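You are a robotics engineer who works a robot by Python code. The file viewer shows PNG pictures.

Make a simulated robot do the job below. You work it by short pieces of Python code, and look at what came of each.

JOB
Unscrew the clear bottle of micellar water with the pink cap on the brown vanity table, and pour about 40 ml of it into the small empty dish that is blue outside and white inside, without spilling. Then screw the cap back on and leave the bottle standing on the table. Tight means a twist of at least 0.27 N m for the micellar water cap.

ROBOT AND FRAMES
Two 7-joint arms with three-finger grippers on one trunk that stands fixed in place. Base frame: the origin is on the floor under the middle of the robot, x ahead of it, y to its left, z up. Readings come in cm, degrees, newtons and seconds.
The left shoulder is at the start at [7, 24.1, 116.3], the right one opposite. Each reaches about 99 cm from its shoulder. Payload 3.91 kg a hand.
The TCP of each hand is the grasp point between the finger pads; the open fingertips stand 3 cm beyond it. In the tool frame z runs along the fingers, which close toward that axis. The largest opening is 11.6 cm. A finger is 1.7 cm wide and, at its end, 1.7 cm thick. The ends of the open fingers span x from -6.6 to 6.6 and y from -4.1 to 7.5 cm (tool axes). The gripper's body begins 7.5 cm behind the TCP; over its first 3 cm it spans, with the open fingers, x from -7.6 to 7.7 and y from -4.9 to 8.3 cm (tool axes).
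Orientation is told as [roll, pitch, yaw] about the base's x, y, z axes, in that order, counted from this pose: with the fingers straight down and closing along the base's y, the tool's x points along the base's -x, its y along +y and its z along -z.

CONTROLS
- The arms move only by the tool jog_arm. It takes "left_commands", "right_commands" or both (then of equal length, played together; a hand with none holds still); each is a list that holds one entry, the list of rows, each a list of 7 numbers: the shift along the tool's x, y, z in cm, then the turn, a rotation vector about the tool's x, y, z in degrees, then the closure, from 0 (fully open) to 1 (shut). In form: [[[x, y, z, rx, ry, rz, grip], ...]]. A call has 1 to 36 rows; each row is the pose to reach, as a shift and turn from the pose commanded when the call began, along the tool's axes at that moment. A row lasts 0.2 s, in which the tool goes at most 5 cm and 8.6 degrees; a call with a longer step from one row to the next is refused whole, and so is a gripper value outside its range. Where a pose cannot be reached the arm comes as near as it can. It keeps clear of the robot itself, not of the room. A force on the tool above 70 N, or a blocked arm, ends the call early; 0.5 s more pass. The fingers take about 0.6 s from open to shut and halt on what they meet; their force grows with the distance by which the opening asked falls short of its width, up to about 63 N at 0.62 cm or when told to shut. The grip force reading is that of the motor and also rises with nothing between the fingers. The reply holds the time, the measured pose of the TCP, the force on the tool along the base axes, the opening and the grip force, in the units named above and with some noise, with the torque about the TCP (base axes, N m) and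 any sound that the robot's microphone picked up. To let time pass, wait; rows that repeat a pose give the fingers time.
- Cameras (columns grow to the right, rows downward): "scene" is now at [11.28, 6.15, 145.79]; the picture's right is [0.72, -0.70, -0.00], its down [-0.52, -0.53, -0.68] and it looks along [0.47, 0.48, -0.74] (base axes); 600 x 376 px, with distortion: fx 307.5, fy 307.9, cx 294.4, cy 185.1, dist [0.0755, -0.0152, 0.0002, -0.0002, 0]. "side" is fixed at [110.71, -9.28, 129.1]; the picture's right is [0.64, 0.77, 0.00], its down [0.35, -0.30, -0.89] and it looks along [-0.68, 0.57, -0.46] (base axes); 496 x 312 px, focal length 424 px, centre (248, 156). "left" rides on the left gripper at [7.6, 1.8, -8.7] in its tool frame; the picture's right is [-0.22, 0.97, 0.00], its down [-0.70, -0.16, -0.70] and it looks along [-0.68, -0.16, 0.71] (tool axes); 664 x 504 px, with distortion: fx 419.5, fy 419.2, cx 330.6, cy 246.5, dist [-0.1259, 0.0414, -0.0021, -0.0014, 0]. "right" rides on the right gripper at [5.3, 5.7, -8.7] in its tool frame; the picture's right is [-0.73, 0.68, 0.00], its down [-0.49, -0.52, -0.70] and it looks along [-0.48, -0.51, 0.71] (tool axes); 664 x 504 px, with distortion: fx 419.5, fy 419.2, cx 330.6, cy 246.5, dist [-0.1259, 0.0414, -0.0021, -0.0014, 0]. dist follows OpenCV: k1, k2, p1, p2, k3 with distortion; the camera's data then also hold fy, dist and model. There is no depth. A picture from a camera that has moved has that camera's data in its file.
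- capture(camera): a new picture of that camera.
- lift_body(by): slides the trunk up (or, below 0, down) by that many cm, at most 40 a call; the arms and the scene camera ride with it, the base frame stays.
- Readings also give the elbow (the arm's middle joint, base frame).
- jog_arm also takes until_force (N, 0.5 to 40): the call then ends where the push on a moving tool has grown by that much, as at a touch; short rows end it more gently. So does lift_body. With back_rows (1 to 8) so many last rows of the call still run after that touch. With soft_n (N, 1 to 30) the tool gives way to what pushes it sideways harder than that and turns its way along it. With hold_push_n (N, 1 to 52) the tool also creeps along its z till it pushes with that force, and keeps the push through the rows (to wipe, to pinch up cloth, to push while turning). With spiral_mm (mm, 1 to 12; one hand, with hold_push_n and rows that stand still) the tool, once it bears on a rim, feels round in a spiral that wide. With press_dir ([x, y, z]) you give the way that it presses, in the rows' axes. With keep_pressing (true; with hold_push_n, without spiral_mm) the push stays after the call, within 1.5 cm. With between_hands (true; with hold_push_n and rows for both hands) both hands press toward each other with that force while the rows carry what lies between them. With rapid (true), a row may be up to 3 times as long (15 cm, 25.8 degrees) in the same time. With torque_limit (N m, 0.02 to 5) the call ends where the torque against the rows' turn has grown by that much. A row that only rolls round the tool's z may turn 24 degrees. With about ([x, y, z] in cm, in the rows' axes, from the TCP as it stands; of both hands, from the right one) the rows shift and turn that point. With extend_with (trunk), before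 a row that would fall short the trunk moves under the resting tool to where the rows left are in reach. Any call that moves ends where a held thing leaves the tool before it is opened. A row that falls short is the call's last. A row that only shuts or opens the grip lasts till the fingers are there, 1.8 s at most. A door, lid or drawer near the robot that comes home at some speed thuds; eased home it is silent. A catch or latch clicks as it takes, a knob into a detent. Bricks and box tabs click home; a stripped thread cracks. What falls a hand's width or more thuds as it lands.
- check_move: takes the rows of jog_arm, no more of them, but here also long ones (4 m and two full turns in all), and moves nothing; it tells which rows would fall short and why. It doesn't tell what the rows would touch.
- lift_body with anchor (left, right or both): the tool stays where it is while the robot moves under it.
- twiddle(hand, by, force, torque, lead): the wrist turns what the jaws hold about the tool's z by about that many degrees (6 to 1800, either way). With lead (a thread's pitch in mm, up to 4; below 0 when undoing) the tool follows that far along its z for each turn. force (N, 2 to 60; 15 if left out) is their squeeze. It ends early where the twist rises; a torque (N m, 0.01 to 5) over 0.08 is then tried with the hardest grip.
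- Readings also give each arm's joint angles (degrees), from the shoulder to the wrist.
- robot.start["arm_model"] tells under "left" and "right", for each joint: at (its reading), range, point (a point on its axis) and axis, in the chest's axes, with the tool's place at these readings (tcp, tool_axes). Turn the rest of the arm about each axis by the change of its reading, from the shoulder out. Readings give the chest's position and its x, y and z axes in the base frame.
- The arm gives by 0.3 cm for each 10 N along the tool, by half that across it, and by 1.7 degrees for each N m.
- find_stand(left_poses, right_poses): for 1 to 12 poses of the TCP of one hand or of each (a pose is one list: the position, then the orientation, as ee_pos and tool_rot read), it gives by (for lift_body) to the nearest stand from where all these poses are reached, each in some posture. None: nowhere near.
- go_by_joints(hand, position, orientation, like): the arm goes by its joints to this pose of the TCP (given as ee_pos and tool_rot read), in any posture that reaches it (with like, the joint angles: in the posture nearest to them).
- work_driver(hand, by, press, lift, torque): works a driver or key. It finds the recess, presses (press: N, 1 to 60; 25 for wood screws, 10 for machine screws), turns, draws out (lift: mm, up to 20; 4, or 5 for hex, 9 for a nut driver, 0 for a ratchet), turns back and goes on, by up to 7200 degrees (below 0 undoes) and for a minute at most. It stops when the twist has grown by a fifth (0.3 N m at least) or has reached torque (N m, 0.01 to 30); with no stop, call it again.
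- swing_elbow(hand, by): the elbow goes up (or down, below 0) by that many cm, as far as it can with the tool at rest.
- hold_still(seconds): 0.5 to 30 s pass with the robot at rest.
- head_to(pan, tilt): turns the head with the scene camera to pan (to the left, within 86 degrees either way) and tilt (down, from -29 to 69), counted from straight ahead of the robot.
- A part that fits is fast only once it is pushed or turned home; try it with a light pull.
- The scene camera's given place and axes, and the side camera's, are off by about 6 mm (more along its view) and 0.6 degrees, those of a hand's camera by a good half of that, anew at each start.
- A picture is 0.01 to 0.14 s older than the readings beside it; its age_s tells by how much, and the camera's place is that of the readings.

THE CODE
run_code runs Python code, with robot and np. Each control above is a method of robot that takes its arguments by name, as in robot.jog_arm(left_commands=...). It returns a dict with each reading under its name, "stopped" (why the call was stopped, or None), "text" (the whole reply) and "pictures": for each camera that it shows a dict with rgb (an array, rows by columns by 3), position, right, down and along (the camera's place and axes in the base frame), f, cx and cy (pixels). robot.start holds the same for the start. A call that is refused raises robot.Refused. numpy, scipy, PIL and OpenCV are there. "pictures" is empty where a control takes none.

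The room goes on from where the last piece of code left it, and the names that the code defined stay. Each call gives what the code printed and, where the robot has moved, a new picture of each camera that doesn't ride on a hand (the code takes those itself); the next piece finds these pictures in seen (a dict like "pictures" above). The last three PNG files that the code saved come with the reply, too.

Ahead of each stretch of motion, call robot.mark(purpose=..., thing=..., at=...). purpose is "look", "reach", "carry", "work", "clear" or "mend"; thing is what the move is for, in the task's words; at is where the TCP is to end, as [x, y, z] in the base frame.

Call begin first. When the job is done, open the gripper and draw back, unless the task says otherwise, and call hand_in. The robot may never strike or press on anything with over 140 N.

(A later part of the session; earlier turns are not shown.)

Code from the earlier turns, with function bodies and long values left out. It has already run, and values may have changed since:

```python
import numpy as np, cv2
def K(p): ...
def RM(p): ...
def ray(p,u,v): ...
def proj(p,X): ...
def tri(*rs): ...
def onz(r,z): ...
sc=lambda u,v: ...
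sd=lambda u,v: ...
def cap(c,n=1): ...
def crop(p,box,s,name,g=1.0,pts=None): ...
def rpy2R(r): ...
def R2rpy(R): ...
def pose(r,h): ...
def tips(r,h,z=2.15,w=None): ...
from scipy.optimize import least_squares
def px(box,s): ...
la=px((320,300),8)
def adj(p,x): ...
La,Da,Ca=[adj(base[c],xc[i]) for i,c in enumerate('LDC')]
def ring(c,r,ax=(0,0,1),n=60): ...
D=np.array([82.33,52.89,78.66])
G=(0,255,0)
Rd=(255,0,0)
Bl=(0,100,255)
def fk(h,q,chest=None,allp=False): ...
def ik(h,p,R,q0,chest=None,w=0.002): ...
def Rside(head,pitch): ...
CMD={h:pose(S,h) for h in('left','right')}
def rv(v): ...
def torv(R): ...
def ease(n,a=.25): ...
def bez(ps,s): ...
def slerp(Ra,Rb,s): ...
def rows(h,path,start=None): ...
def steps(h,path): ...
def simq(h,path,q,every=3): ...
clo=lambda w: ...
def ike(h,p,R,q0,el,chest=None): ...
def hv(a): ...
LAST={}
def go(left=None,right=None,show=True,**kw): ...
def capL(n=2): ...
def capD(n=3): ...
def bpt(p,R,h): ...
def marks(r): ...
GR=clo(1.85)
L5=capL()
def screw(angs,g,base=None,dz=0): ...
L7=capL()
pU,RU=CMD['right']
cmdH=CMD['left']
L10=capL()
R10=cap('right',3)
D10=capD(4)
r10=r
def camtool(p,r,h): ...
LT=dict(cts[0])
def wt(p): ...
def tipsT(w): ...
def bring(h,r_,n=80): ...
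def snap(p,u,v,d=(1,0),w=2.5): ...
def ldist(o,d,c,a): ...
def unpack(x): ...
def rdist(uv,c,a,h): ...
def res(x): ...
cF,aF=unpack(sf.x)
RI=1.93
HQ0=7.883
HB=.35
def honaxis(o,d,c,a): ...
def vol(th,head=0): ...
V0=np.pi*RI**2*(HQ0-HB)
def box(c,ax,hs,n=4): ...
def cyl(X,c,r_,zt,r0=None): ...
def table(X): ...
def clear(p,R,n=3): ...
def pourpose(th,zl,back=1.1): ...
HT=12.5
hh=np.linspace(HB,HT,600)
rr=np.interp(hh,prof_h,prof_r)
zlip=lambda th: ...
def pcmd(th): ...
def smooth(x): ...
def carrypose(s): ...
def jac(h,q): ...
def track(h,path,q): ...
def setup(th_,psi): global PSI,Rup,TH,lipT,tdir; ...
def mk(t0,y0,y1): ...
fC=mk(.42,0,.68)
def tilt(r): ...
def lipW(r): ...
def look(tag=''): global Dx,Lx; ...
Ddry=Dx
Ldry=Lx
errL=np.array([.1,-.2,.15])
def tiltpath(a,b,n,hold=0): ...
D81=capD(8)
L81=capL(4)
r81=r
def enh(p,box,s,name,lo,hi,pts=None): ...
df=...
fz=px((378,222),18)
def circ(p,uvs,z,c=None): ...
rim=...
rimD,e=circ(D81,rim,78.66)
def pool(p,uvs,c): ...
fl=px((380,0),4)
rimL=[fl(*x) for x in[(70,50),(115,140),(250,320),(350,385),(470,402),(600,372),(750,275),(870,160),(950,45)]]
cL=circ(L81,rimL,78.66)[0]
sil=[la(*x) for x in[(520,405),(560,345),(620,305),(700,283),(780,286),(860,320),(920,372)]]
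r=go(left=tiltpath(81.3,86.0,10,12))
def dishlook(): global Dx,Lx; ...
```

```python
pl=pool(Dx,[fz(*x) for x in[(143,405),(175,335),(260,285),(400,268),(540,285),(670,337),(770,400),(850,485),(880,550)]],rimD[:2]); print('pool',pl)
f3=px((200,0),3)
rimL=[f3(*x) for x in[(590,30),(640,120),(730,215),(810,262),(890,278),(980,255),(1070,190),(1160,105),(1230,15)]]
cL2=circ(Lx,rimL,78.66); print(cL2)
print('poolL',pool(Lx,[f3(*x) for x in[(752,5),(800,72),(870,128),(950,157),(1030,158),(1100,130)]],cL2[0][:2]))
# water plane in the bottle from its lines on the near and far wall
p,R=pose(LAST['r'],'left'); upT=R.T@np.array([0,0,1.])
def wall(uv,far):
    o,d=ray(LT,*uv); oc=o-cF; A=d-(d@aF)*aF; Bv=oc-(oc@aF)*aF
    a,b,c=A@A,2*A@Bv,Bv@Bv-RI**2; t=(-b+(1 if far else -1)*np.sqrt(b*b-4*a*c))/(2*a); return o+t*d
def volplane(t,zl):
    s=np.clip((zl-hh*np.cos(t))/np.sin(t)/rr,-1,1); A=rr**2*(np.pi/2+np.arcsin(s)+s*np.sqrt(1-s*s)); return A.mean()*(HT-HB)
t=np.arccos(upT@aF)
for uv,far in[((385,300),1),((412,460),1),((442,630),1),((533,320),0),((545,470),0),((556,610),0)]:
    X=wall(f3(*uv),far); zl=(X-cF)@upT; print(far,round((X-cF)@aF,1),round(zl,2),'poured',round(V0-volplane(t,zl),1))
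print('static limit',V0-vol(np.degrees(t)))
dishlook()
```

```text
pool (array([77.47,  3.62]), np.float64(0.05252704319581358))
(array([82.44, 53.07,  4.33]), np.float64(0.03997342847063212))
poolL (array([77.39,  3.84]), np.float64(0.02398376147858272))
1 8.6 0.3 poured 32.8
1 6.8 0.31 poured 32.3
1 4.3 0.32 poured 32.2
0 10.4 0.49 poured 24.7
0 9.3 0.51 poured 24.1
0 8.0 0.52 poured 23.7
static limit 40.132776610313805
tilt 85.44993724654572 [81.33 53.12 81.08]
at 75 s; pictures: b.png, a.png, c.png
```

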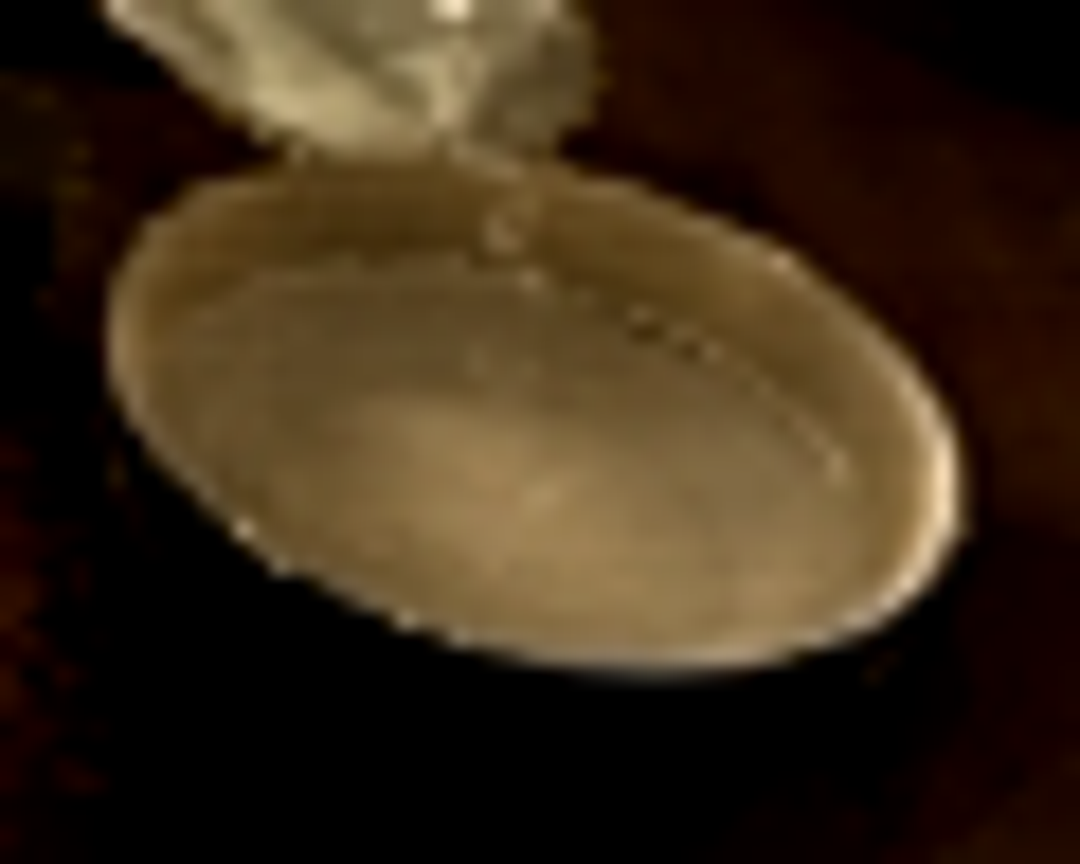

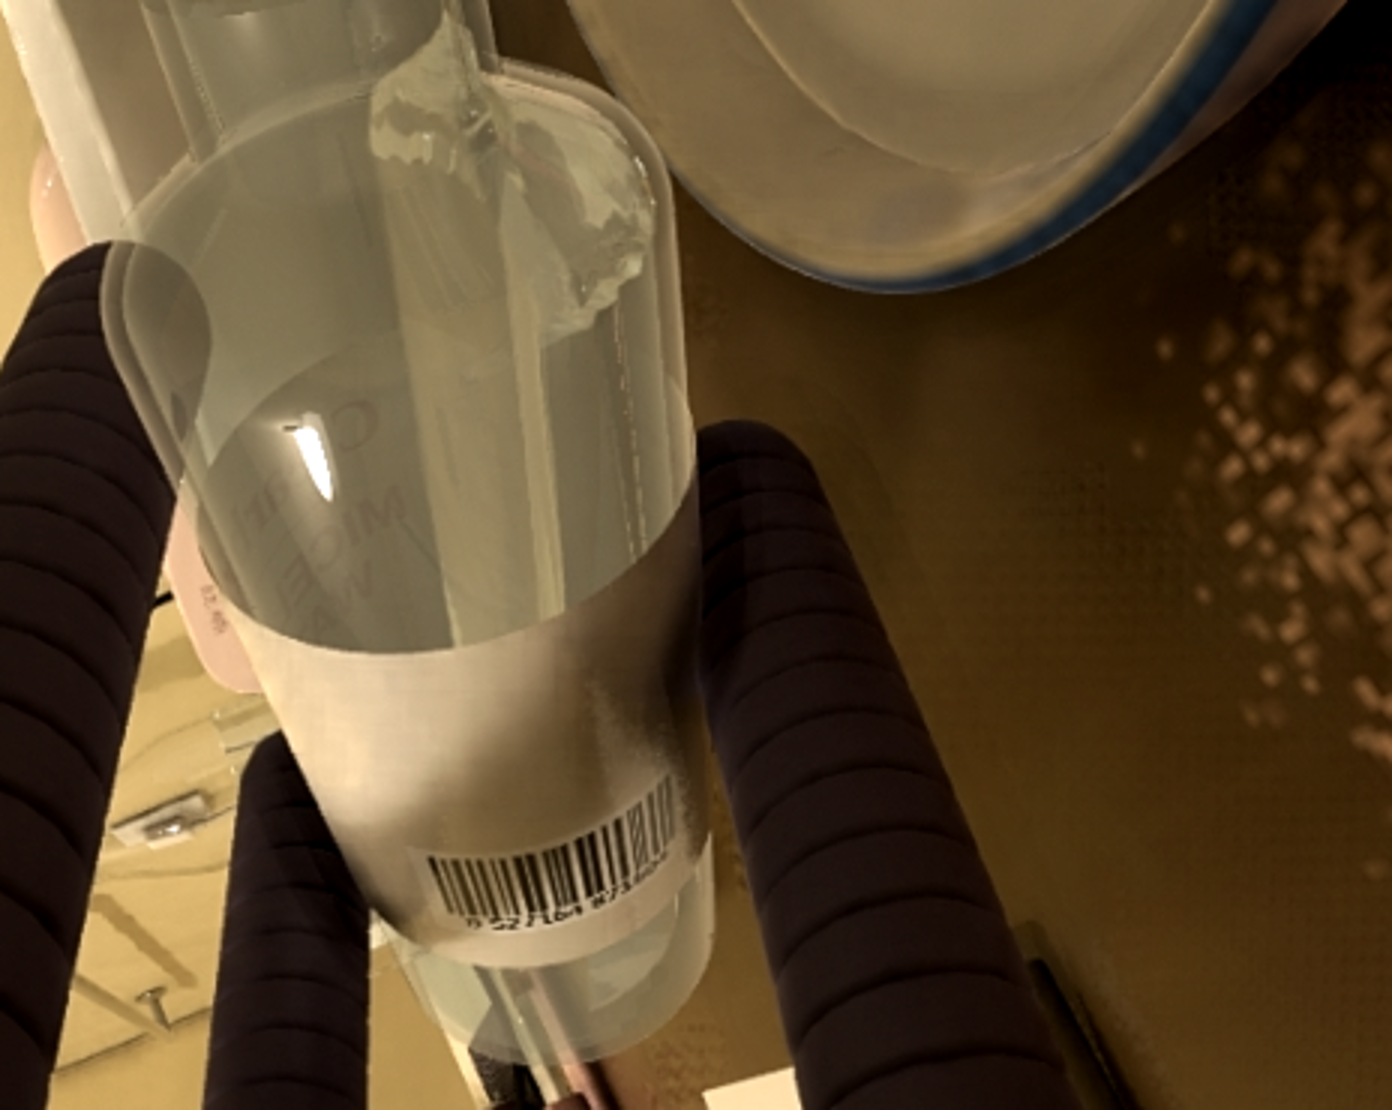

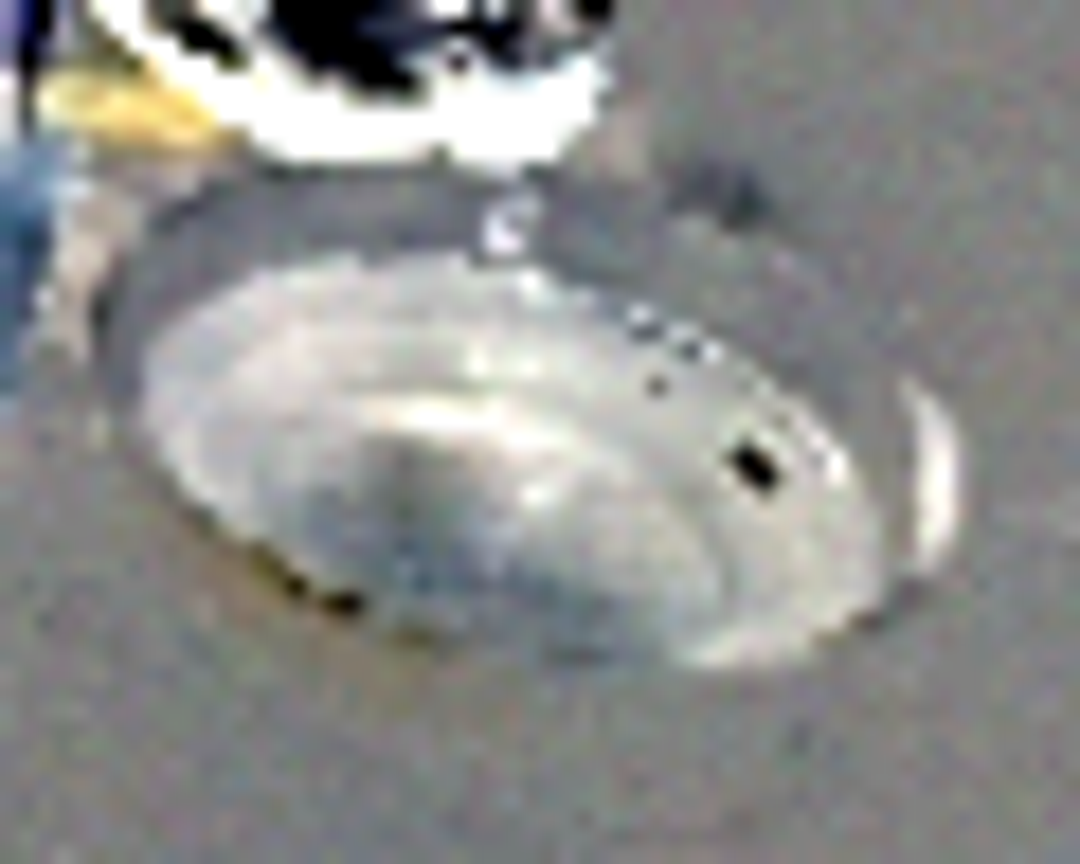

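```python
from scipy.optimize import brentq
L85=capL(4); D85=capD(8); r85=LAST['r']
def lines(R,V):
    up=R.T@np.array([0,0,1.]); t=np.arccos(up@aF); zl=brentq(lambda z:volplane(t,z)-V,-3,10)
    e1=(up-(up@aF)*aF);e1/=np.linalg.norm(e1); e2=np.cross(aF,e1); o=[]
    for h in np.arange(.4,10.2,.25):
        y=(zl-h*np.cos(t))/np.sin(t)
        if abs(y)<RI:
            w=np.sqrt(RI**2-y*y); o+=[cF+aF*h+e1*y+e2*w,cF+aF*h+e1*y-e2*w]
    return np.array(o)
R72=rpy2R([-67.9,15.6,164.4])
for nm,Lp,Rr,Vs in(('a',Ldry,R72,[0]),('b',L81,pose(r81,'left')[1],[10,20]),('c',L85,pose(r85,'left')[1],[30,40])):
    enh(wt(Lp),(280,10,430,230),5,nm+'.png',50,190,[(lines(Rr,V0-v),c) for v,c in zip(Vs,(Rd,Bl))])
```

```text
at 77 s; pictures: a.png, b.png, c.png
```

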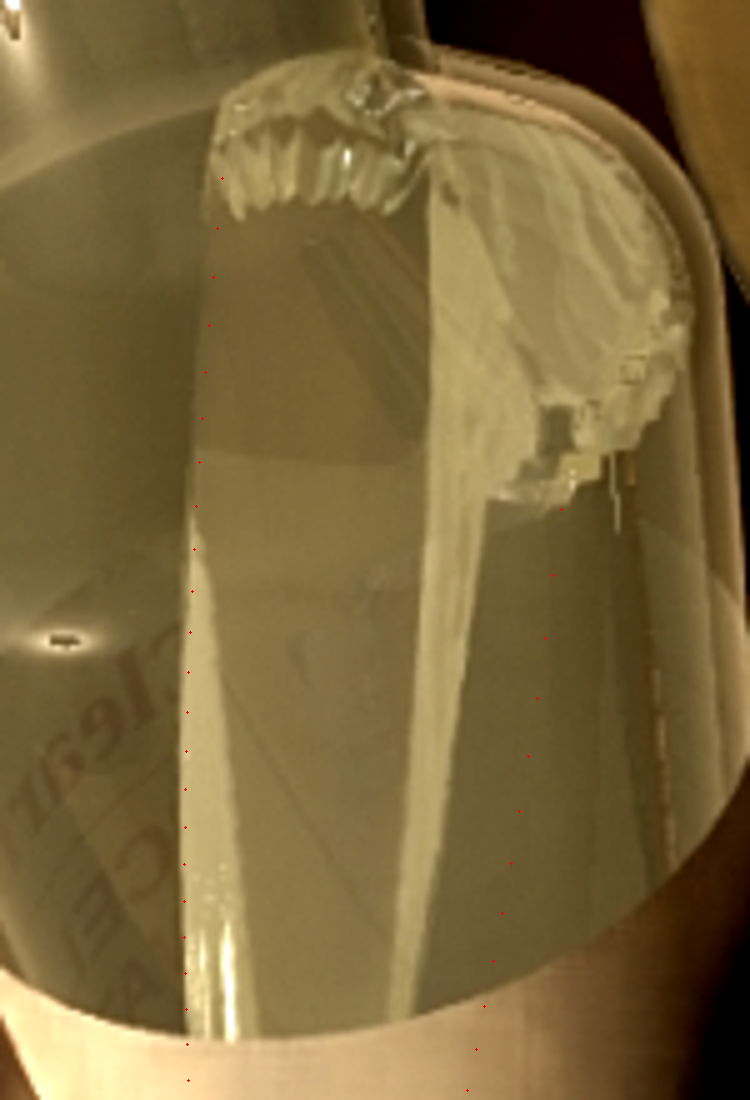

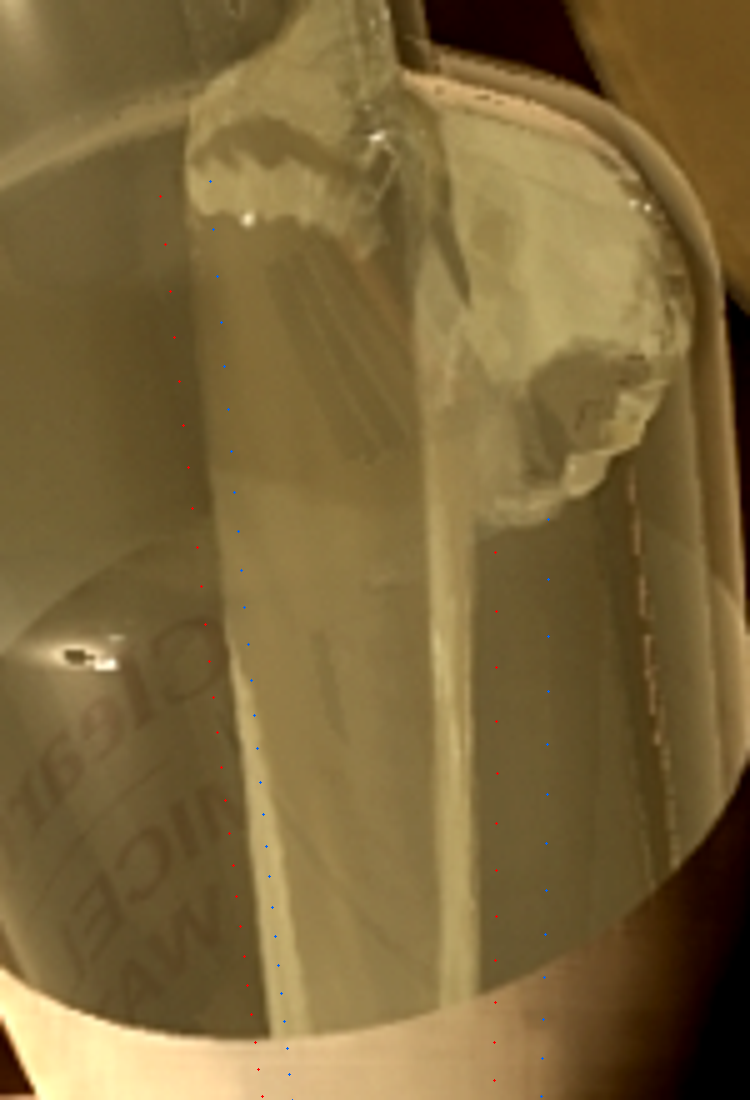

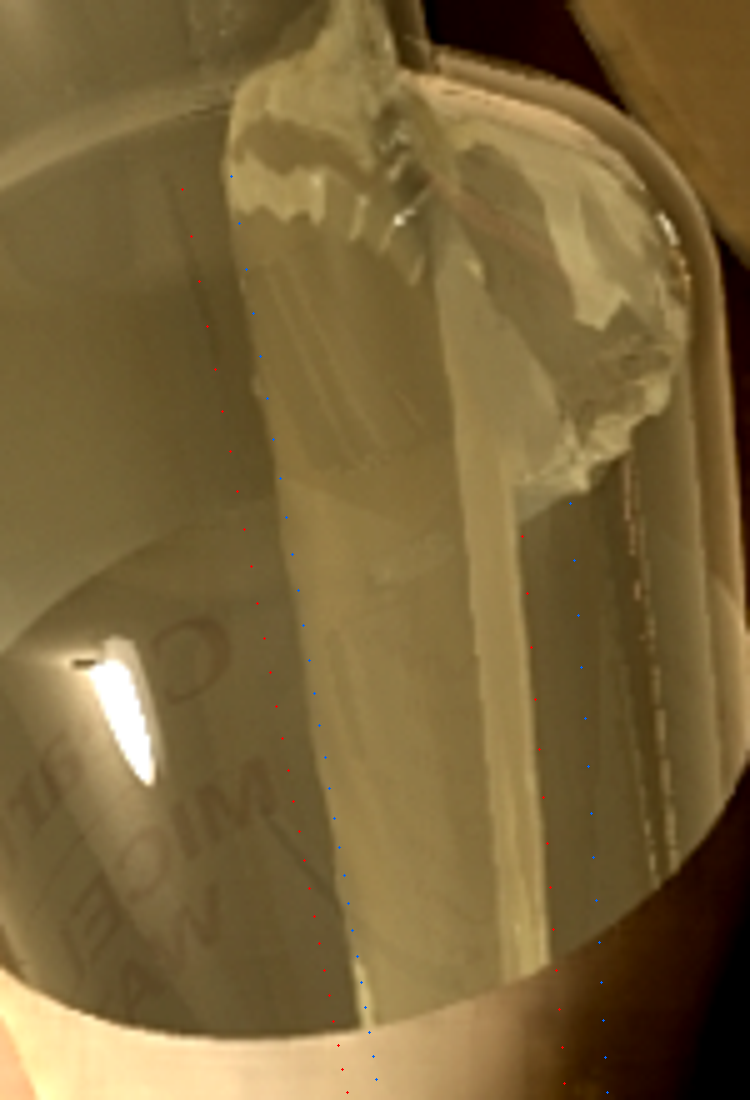

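```python
d0=CMD['left'][0]-pcmd(86)[0]
back=[]
for th in (85.3,83.5,80.7,77.3,73.8):
    p,R,g=pcmd(th); back.append((p+d0*(th-72)/14,R,g))
n=31; tt=np.linspace(0,1,2001); v=np.minimum(.45+tt/.2*.55,1)*(.5-.5*np.cos(np.pi*np.clip((1-tt)/.33,0,1))); ss=np.cumsum(v); ss/=ss[-1]
back+=[fC(1-s) for s in np.interp(np.arange(1,n+1)/n,tt,ss)]
st=steps('left',back); cl=min(min(clear(p_+errL,R_,1)) for p_,R_,g in back); ck=robot.check_move(left_commands=rows('left',back))['text']
print(st,cl,ck,back[-1][0],cmdH[0],[round(np.degrees(np.arccos((R_@aF)[2]))) for p_,R_,g in back[:16]])
if st[1]<8.55 and cl[0]>.85 and 'every row' in ck:
    robot.mark(purpose='carry',thing='bottle of micellar water, back under its cap',at=[float(x) for x in cmdH[0]])
    r=go(left=back)
    L11=capL(3); R11=cap('right',3); D11=capD(6); r11=r
    enh(wt(L11),(220,0,460,370),3,'a.png',20,200,[(ring(cF+aF*h,RI,aF,100),c) for h,c in((HQ0-30/11.7,Rd),(HQ0-40/11.7,Bl),(HQ0-50/11.7,G))])
    crop(D11,(340,200,450,300),10,'b.png',1.7)
    a=np.hstack([R10['rgb'][0:260,230:430],R11['rgb'][0:260,230:430]]); crop({'rgb':a},(0,0,400,260),4,'c.png',1.3)
```

```text
(np.float64(2.102233016125706), np.float64(6.959476929053332)) (1.1, 'bottle', 'dish') every row is in reach [61.97 15.03 90.2 ] [61.97 15.03 90.2 ] [85, 83, 81, 77, 74, 70, 67, 64, 60, 55, 48, 42, 35, 28, 21, 15]
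time: 87.0
left_ee_pos: [61.96, 14.76, 90.52]
left_tool_rot: [2.6, 83.4, 172.6]
left_wrist_force: [-0.3, 0.2, -0.4]
left_torque: [0.05, 0.0, -0.01]
left_grip_width: 5.65
left_grip_force: 34.9
left_joint angles: [121.8, -8.5, 4.7, 126.7, -146.0, -107.9, 35.2]
left_elbow: [39.89, 18.55, 132.49]
right_ee_pos: [62.3, 13.86, 103.38]
right_tool_rot: [0.1, -0.2, 16.8]
right_wrist_force: [-0.1, -0.9, 0.3]
right_torque: [-0.01, -0.01, 0.03]
right_grip_width: 2.52
right_grip_force: 61.1
right_joint angles: [114.4, -3.0, 69.3, 65.7, 91.3, 98.0, -164.9]
right_elbow: [40.89, -18.9, 130.15]
left joints allow a turn about the tool's z of: [20.0, -170.0]
trunk travel left (down, up): [-69.9, 14.1]
chest position: [0.54, 0.21, 116.03]
chest axes: [[1.0, 0.0, -0.0045], [0.0, 1.0, -0.0007], [0.0045, 0.0007, 1.0]]
head pan, tilt: [45.8, 47.4]
left err [-0.01 -0.27  0.32] [-0.36 -0.35  0.02]
right err [-0.16 -0.07 -0.08] [ 0.15 -0.16 -0.2 ]
at 87 s; pictures: scene, side, a.png, b.png, c.png
```

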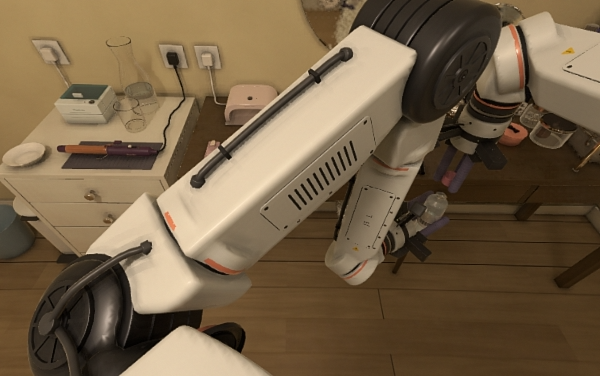

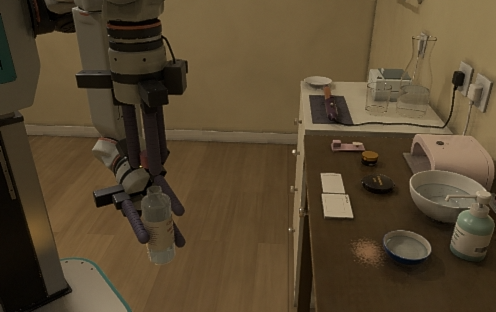

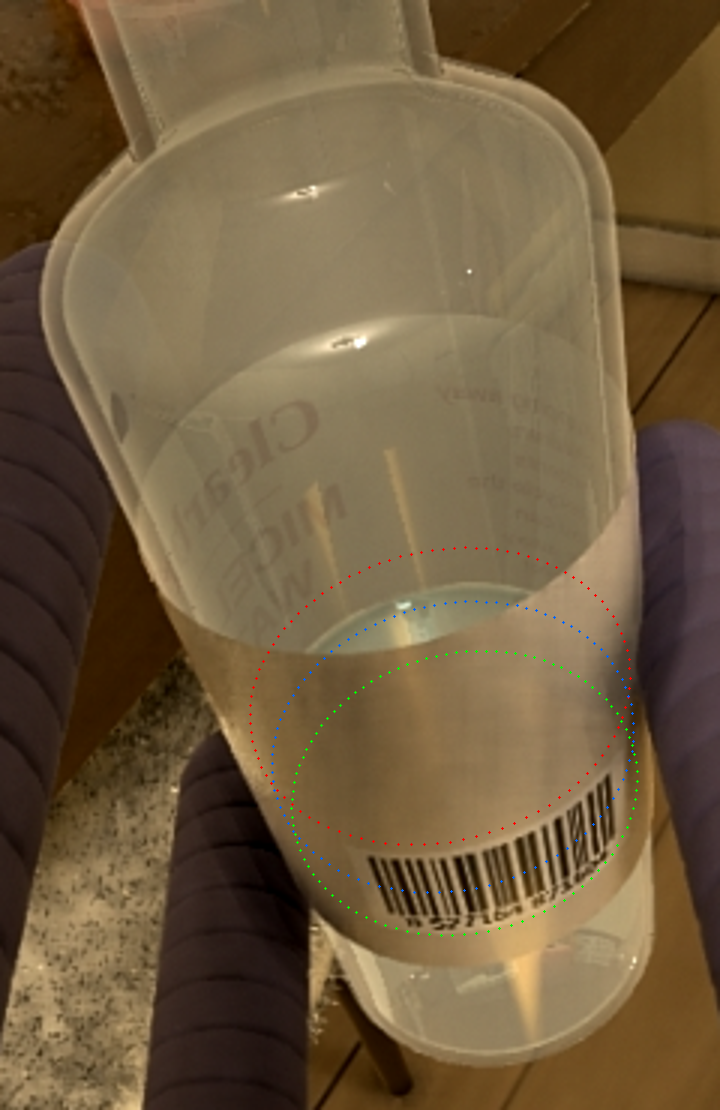

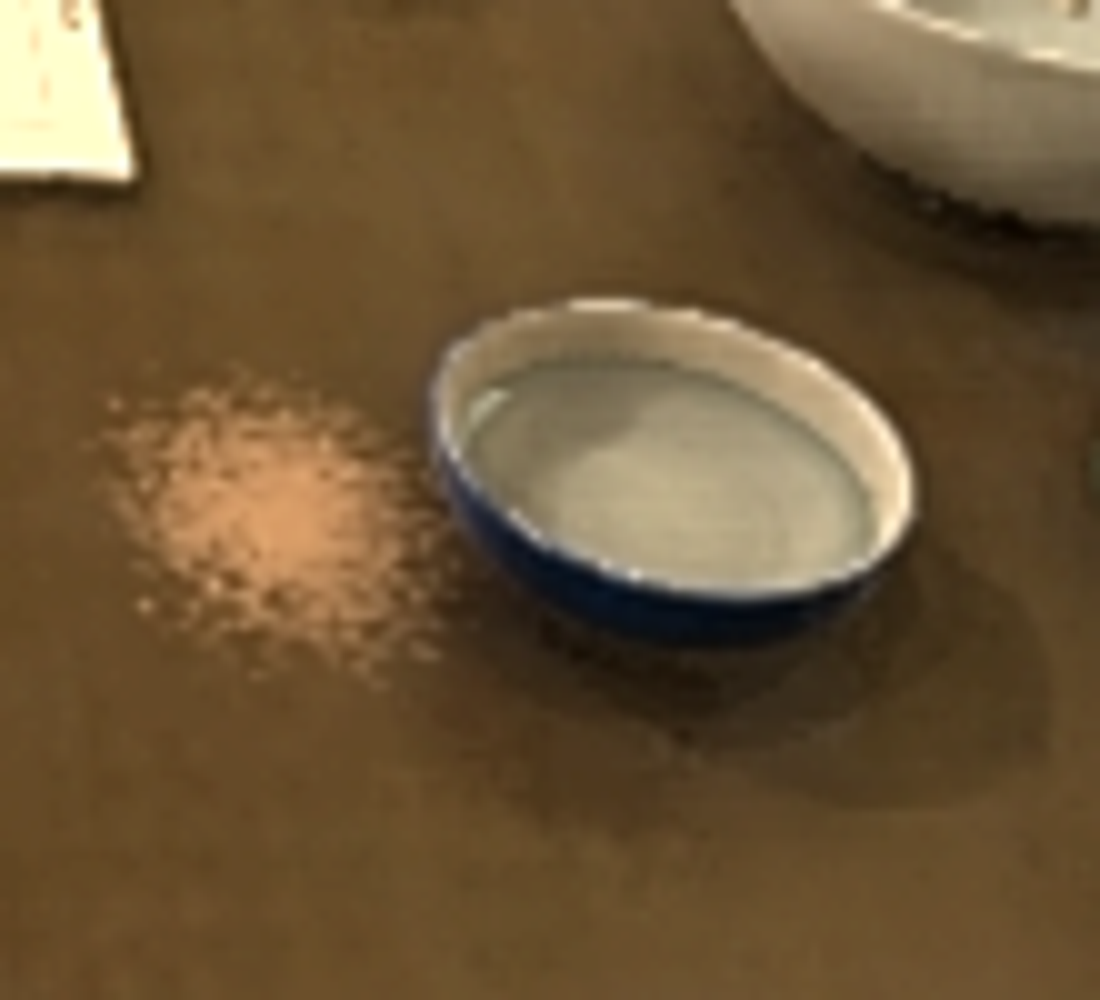

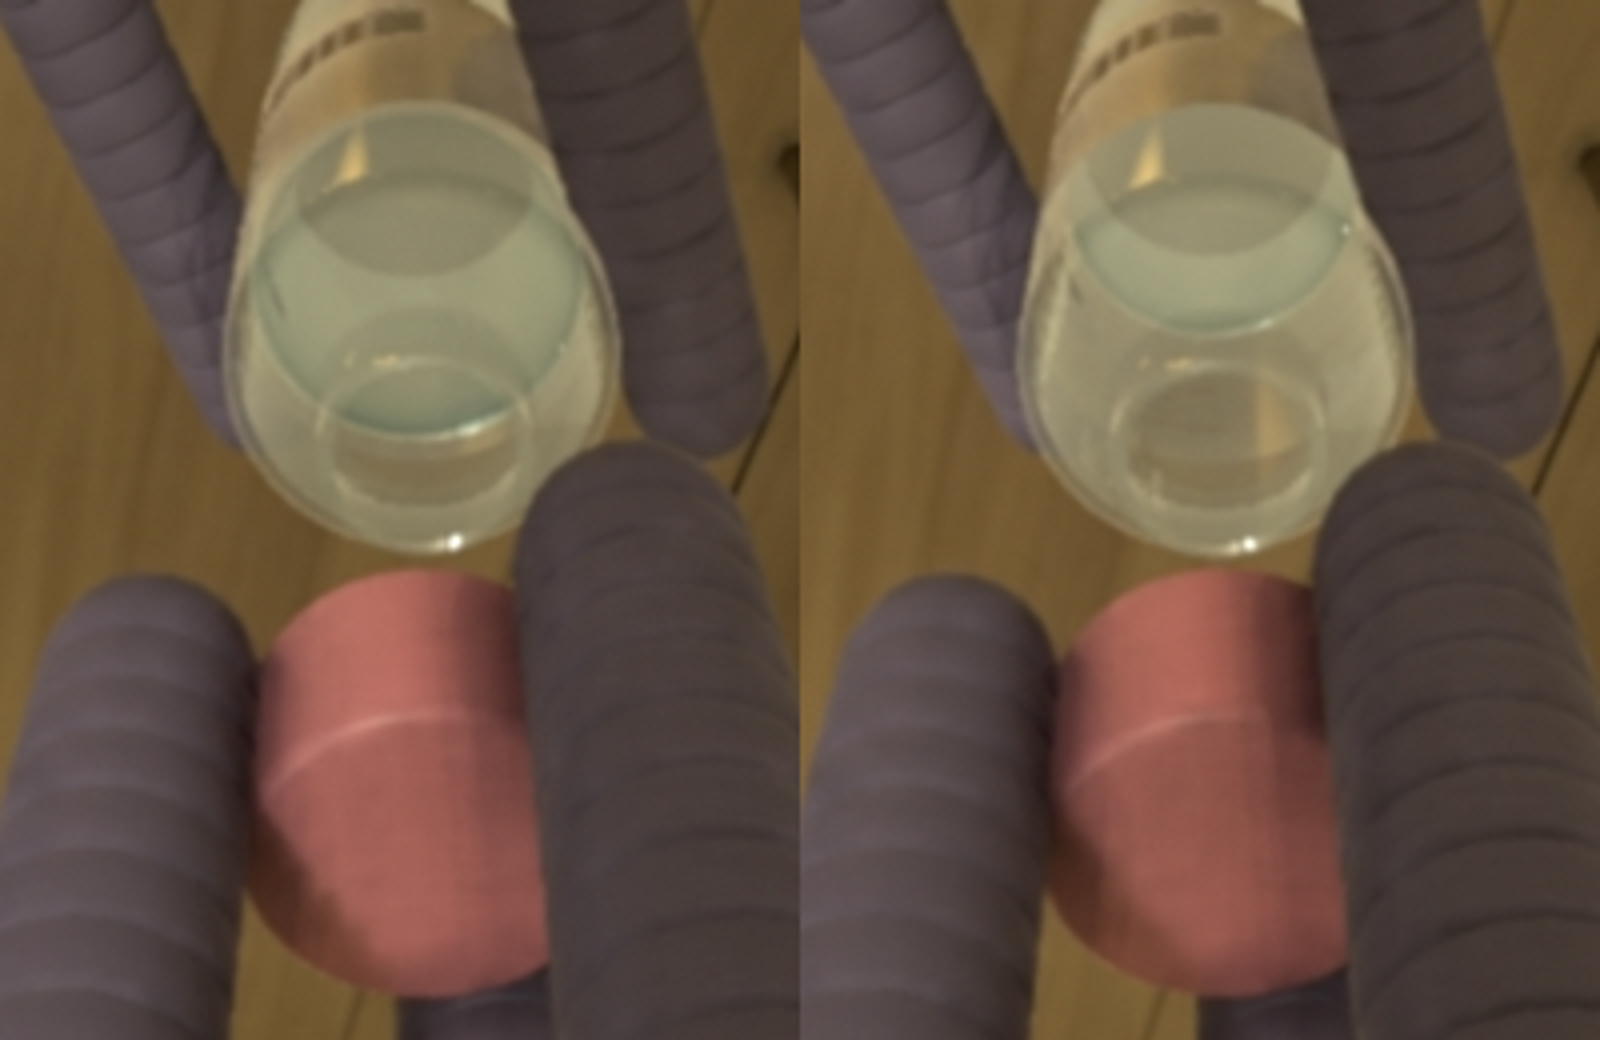

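```python
a=np.hstack([D10['rgb'][215:300,350:455],D11['rgb'][215:300,350:455]]); crop({'rgb':a},(0,0,210,85),7,'a.png',2.0)
enh(D11,(378,222,438,270),18,'b.png',30,190)
A=wt(L10)['rgb'][95:145,300:420]; Bq=wt(L11)['rgb'][175:225,300:420]
enh({'rgb':np.vstack([A,Bq])},(0,0,120,100),10,'c.png',60,180)
```

```text
at 87 s; pictures: a.png, b.png, c.png
```

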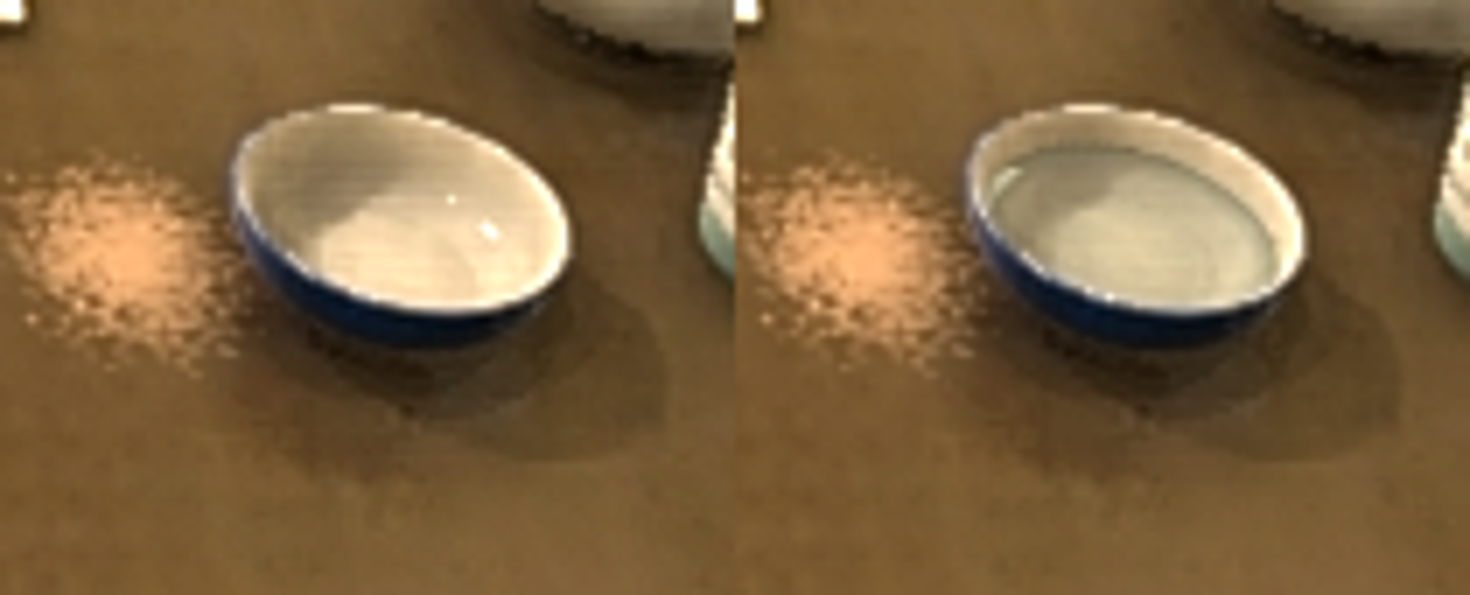

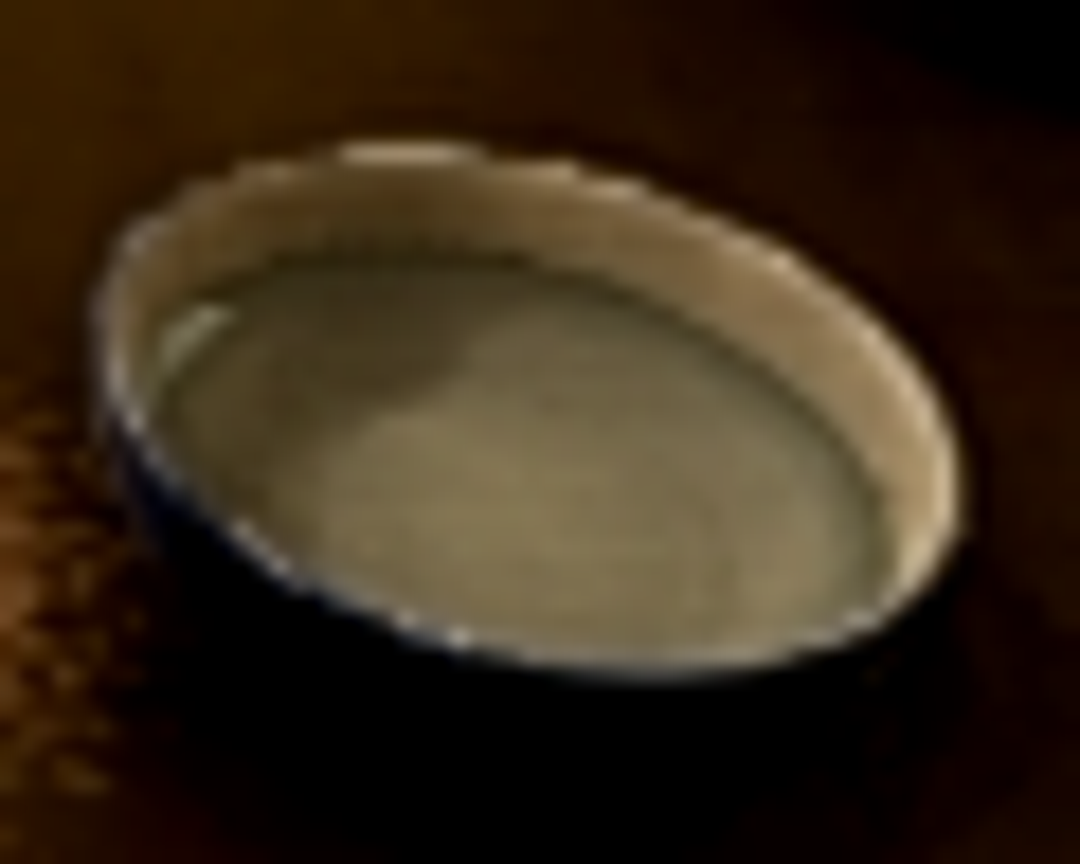

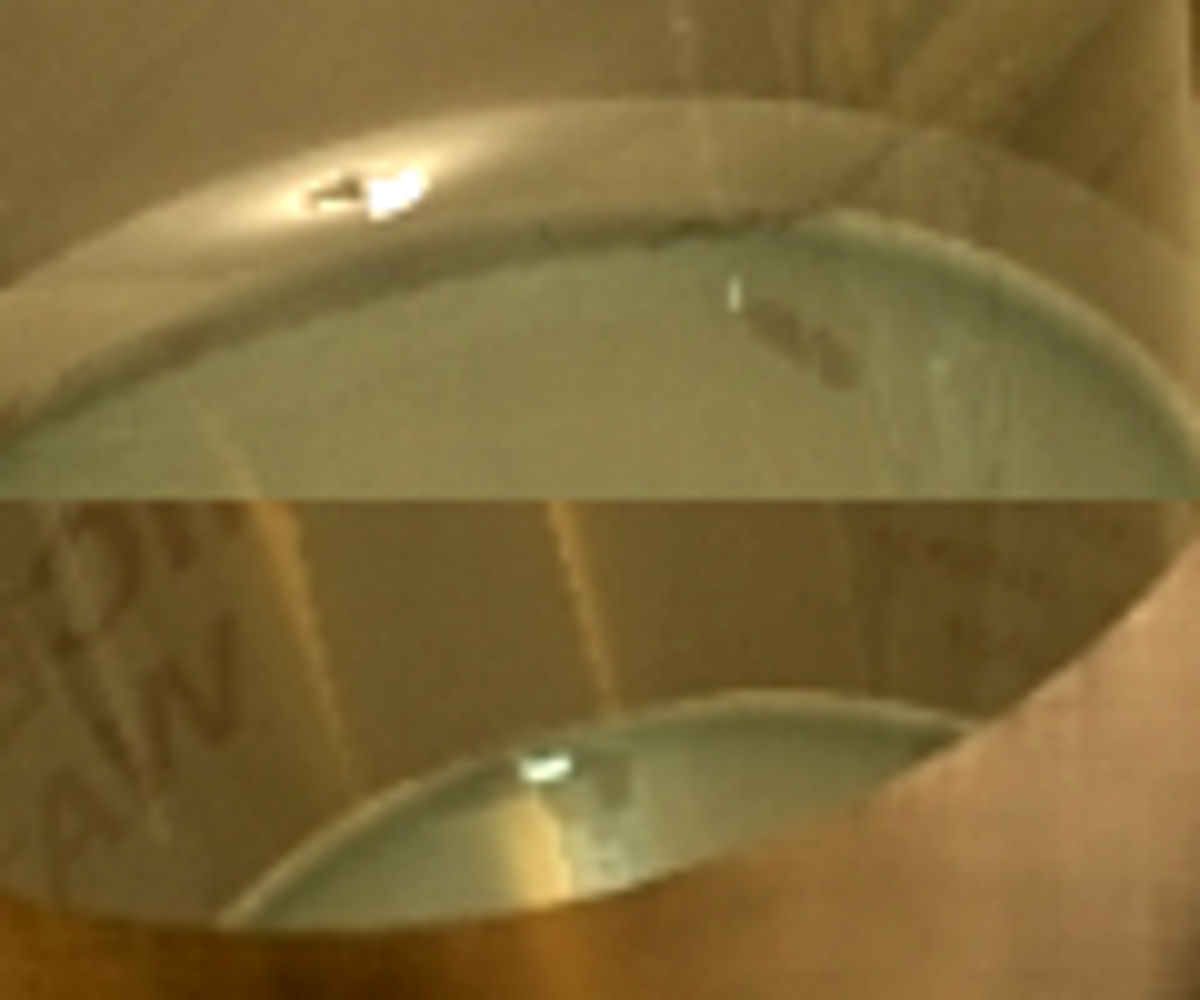

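```python
g1=px((300,95),10); g2=px((300,125),10)
hb_=[ (wall(g1(*u),1)-cF)@aF for u in[(500,218),(700,208),(850,208),(1000,255),(1130,340)]]
ha_=[ (wall(g2(*u),1)-cF)@aF for u in[(300,842),(450,765),(620,710),(770,688),(900,700)]]
print(np.round(hb_,2),np.round(ha_,2),'ml',np.pi*RI**2*(np.mean(hb_)-np.mean(ha_)))
# right camera: far edge before and after
def hfar(pic,rr_,uv):
    p,R=pose(rr_,'left'); c=p+R@cF; a=R@aF; o,d=ray(pic,*uv); 
    hm=honaxis(*ray(pic,*px((230,0),4)(425 if pic is R10 else 420,455)),c,a)
    oc=o-c; A=d-(d@a)*a; Bv=oc-(oc@a)*a; aa,b,cc=A@A,2*A@Bv,Bv@Bv-RI**2; t=(-b+np.sqrt(b*b-4*aa*cc))/(2*aa); return (o+t*d-c)@a,hm
print(hfar(R10,r10,px((230,0),4)(420,441)),hfar(R11,r11,px((230,0),4)(412,338)))
pl=pool(D11,[fz(*x) for x in[(150,380),(200,295),(280,260),(400,250),(540,262),(670,310),(770,378),(850,460),(890,550)]],rimD[:2]); print('pool',pl)
for zb in(76.1,76.2,76.3):
    z=np.linspace(zb,pl[0][0],200); rad=np.interp(z,[zb,zb+.2,76.99,77.47,77.7],[1.8,2.35,3.15,3.6,3.72]); print(zb,np.pi*(rad**2).mean()*(z[-1]-zb))
```

```text
[7.95 7.94 8.   8.   8.  ] [4.8  4.76 4.76 4.79 4.79] ml 37.43627248551846
(np.float64(8.116605427068198), np.float64(12.395552130179711)) (np.float64(4.494409366689416), np.float64(12.067596484165911))
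pool (array([77.75,  3.62]), np.float64(0.08758638923524042))
76.1 48.38441745148512
76.2 45.99025382761212
76.3 43.59622212913167
at 87 s; pictures: none, as the robot has not moved
```

```python
sh=-.04*R11['right']; sh[2]=0; print(sh)
robot.mark(purpose='carry',thing='pink cap, back onto the bottle',at=[float(x) for x in pU+[0,0,-.3]])
path=[(pU+sh+[0,0,z],RU,GR) for z in (4.3,3.9,3.4,2.9,2.4,1.9,1.5,1.1,.8,.55,.3,.1,-.1,-.25,-.4,-.55,-.7,-.85)]
r=go(right=path,until_force=4)
L12=capL(); R12=cap('right',2); D12=capD()
crop({'rgb':np.hstack([L7['rgb'][:150,150:470],L12['rgb'][:150,150:470]])},(0,0,640,150),2,'a.png',1.2)
crop(D12,(90,110,230,270),5,'b.png',1.7)
crop(R12,(0,0,664,504),1,'c.png',1.3)
```

```text
[-0.02 -0.03  0.  ]
time: 91.3
left_ee_pos: [61.88, 14.96, 90.35]
left_tool_rot: [1.3, 83.2, 171.3]
left_wrist_force: [-0.6, 0.2, -1.0]
left_torque: [0.14, 0.09, 0.03]
left_grip_width: 5.65
left_grip_force: 35.2
left_joint angles: [121.7, -8.6, 4.6, 126.7, -146.0, -107.8, 35.0]
left_elbow: [39.68, 18.52, 132.61]
right_ee_pos: [62.28, 13.85, 98.45]
right_tool_rot: [0.0, -0.2, 16.8]
right_wrist_force: [-0.8, -0.1, -0.3]
right_torque: [-0.09, -0.07, -0.01]
right_grip_width: 2.52
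right_grip_force: 60.6
right_joint angles: [110.4, -2.8, 68.2, 67.6, 89.6, 93.4, -161.2]
right_elbow: [41.99, -19.56, 128.04]
right joints allow a turn about the tool's z of: [330.0, -10.0]
trunk travel left (down, up): [-69.7, 14.3]
chest position: [0.54, 0.21, 116.03]
chest axes: [[1.0, 0.0, -0.0045], [0.0, 1.0, -0.0007], [0.0045, 0.0007, 1.0]]
head pan, tilt: [45.8, 47.4]
stopped in row 18 (right hand): the force on the tool changed by as much as was asked; the commanded pose now lies on the row's line, as far along as the tool got
left err [-0.09 -0.07  0.15] [-0.19 -0.17  0.01]
right err [0. 0. 0.] [0. 0. 0.]
at 91 s; pictures: scene, side, a.png, b.png, c.png
```

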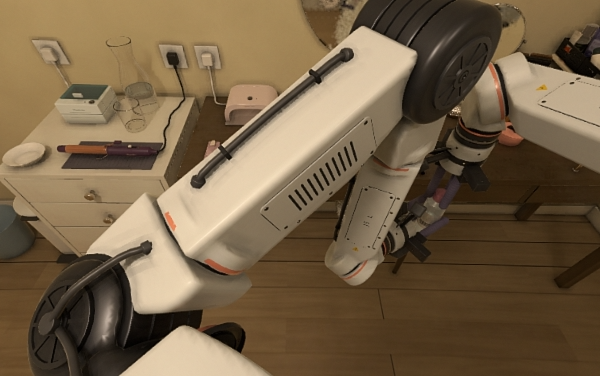

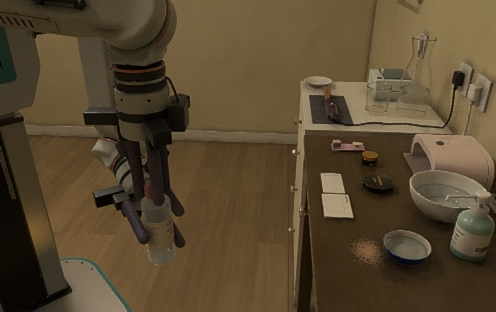

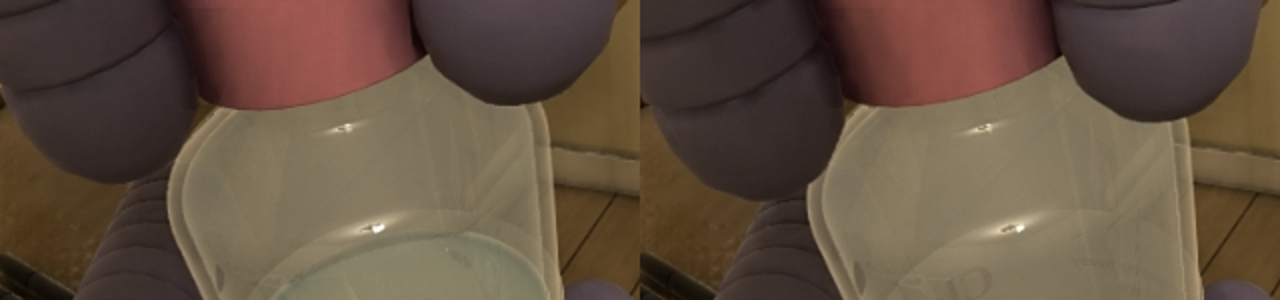

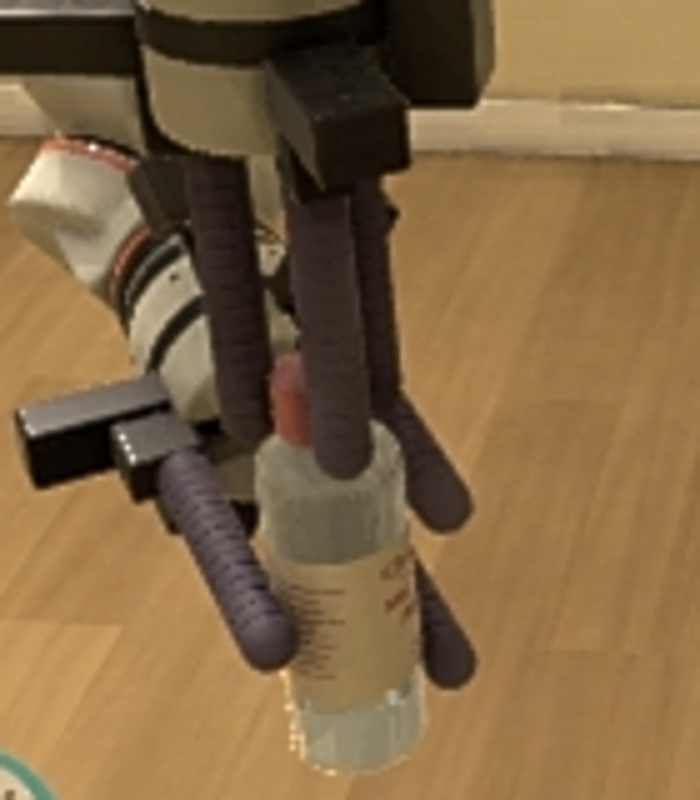

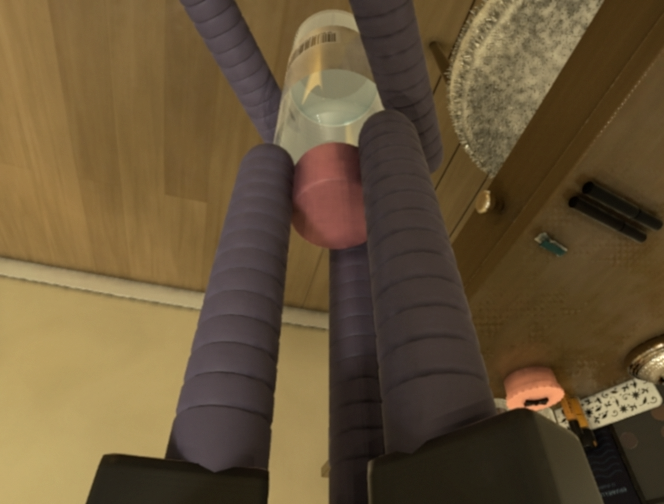

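```python
CMD['right']=(pU+sh+[0,0,-.46],RU)
p2=CMD['right'][0]
robot.mark(purpose='work',thing='screw the pink cap back on',at=[float(x) for x in p2+[0,0,-.35]])
angs=np.cumsum([3,6,10,14,17,18,18,18,18,18,18,18,18,18,18,17,15,13,11,9,8,7,6,5,4,2]); print(angs[-1])
r=go(right=[(p2,RU@rv([0,0,a]),GR) for a in angs],hold_push_n=4,torque_limit=.4)
L13=capL(); R13=cap('right',2); D13=capD()
crop({'rgb':np.hstack([L5['rgb'][:370,150:470],L13['rgb'][:370,150:470]])},(0,0,640,370),2,'a.png',1.2)
crop(D13,(90,110,230,270),5,'b.png',1.7)
```

```text
327
time: 98.3
left_ee_pos: [61.89, 15.0, 90.3]
left_tool_rot: [0.7, 83.1, 170.5]
left_wrist_force: [0.1, -0.7, -3.9]
left_torque: [0.17, 0.16, -0.01]
left_grip_width: 5.65
left_grip_force: 34.2
left_joint angles: [121.7, -8.7, 4.5, 126.7, -146.1, -107.7, 35.0]
left_elbow: [39.68, 18.52, 132.61]
right_ee_pos: [62.29, 13.83, 98.09]
right_tool_rot: [-0.1, -0.1, 50.0]
right_wrist_force: [-0.3, 0.6, 2.9]
right_torque: [-0.08, -0.15, 0.02]
right_grip_width: 2.52
right_grip_force: 60.8
right_joint angles: [106.7, -1.6, 73.2, 67.6, 82.4, 97.1, 165.5]
right_elbow: [42.61, -20.09, 125.76]
right joints allow a turn about the tool's z of: [10.0, -330.0]
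trunk travel left (down, up): [-69.7, 14.3]
chest position: [0.54, 0.21, 116.03]
chest axes: [[1.0, 0.0, -0.0045], [0.0, 1.0, -0.0007], [0.0045, 0.0007, 1.0]]
head pan, tilt: [45.8, 47.4]
left err [-0.08 -0.03  0.1 ] [-0.1  -0.08 -0.19]
right err [-0.15 -0.06 -0.41] [ 0.01 -0.14 -0.  ]
at 98 s; pictures: scene, side, a.png, b.png
```

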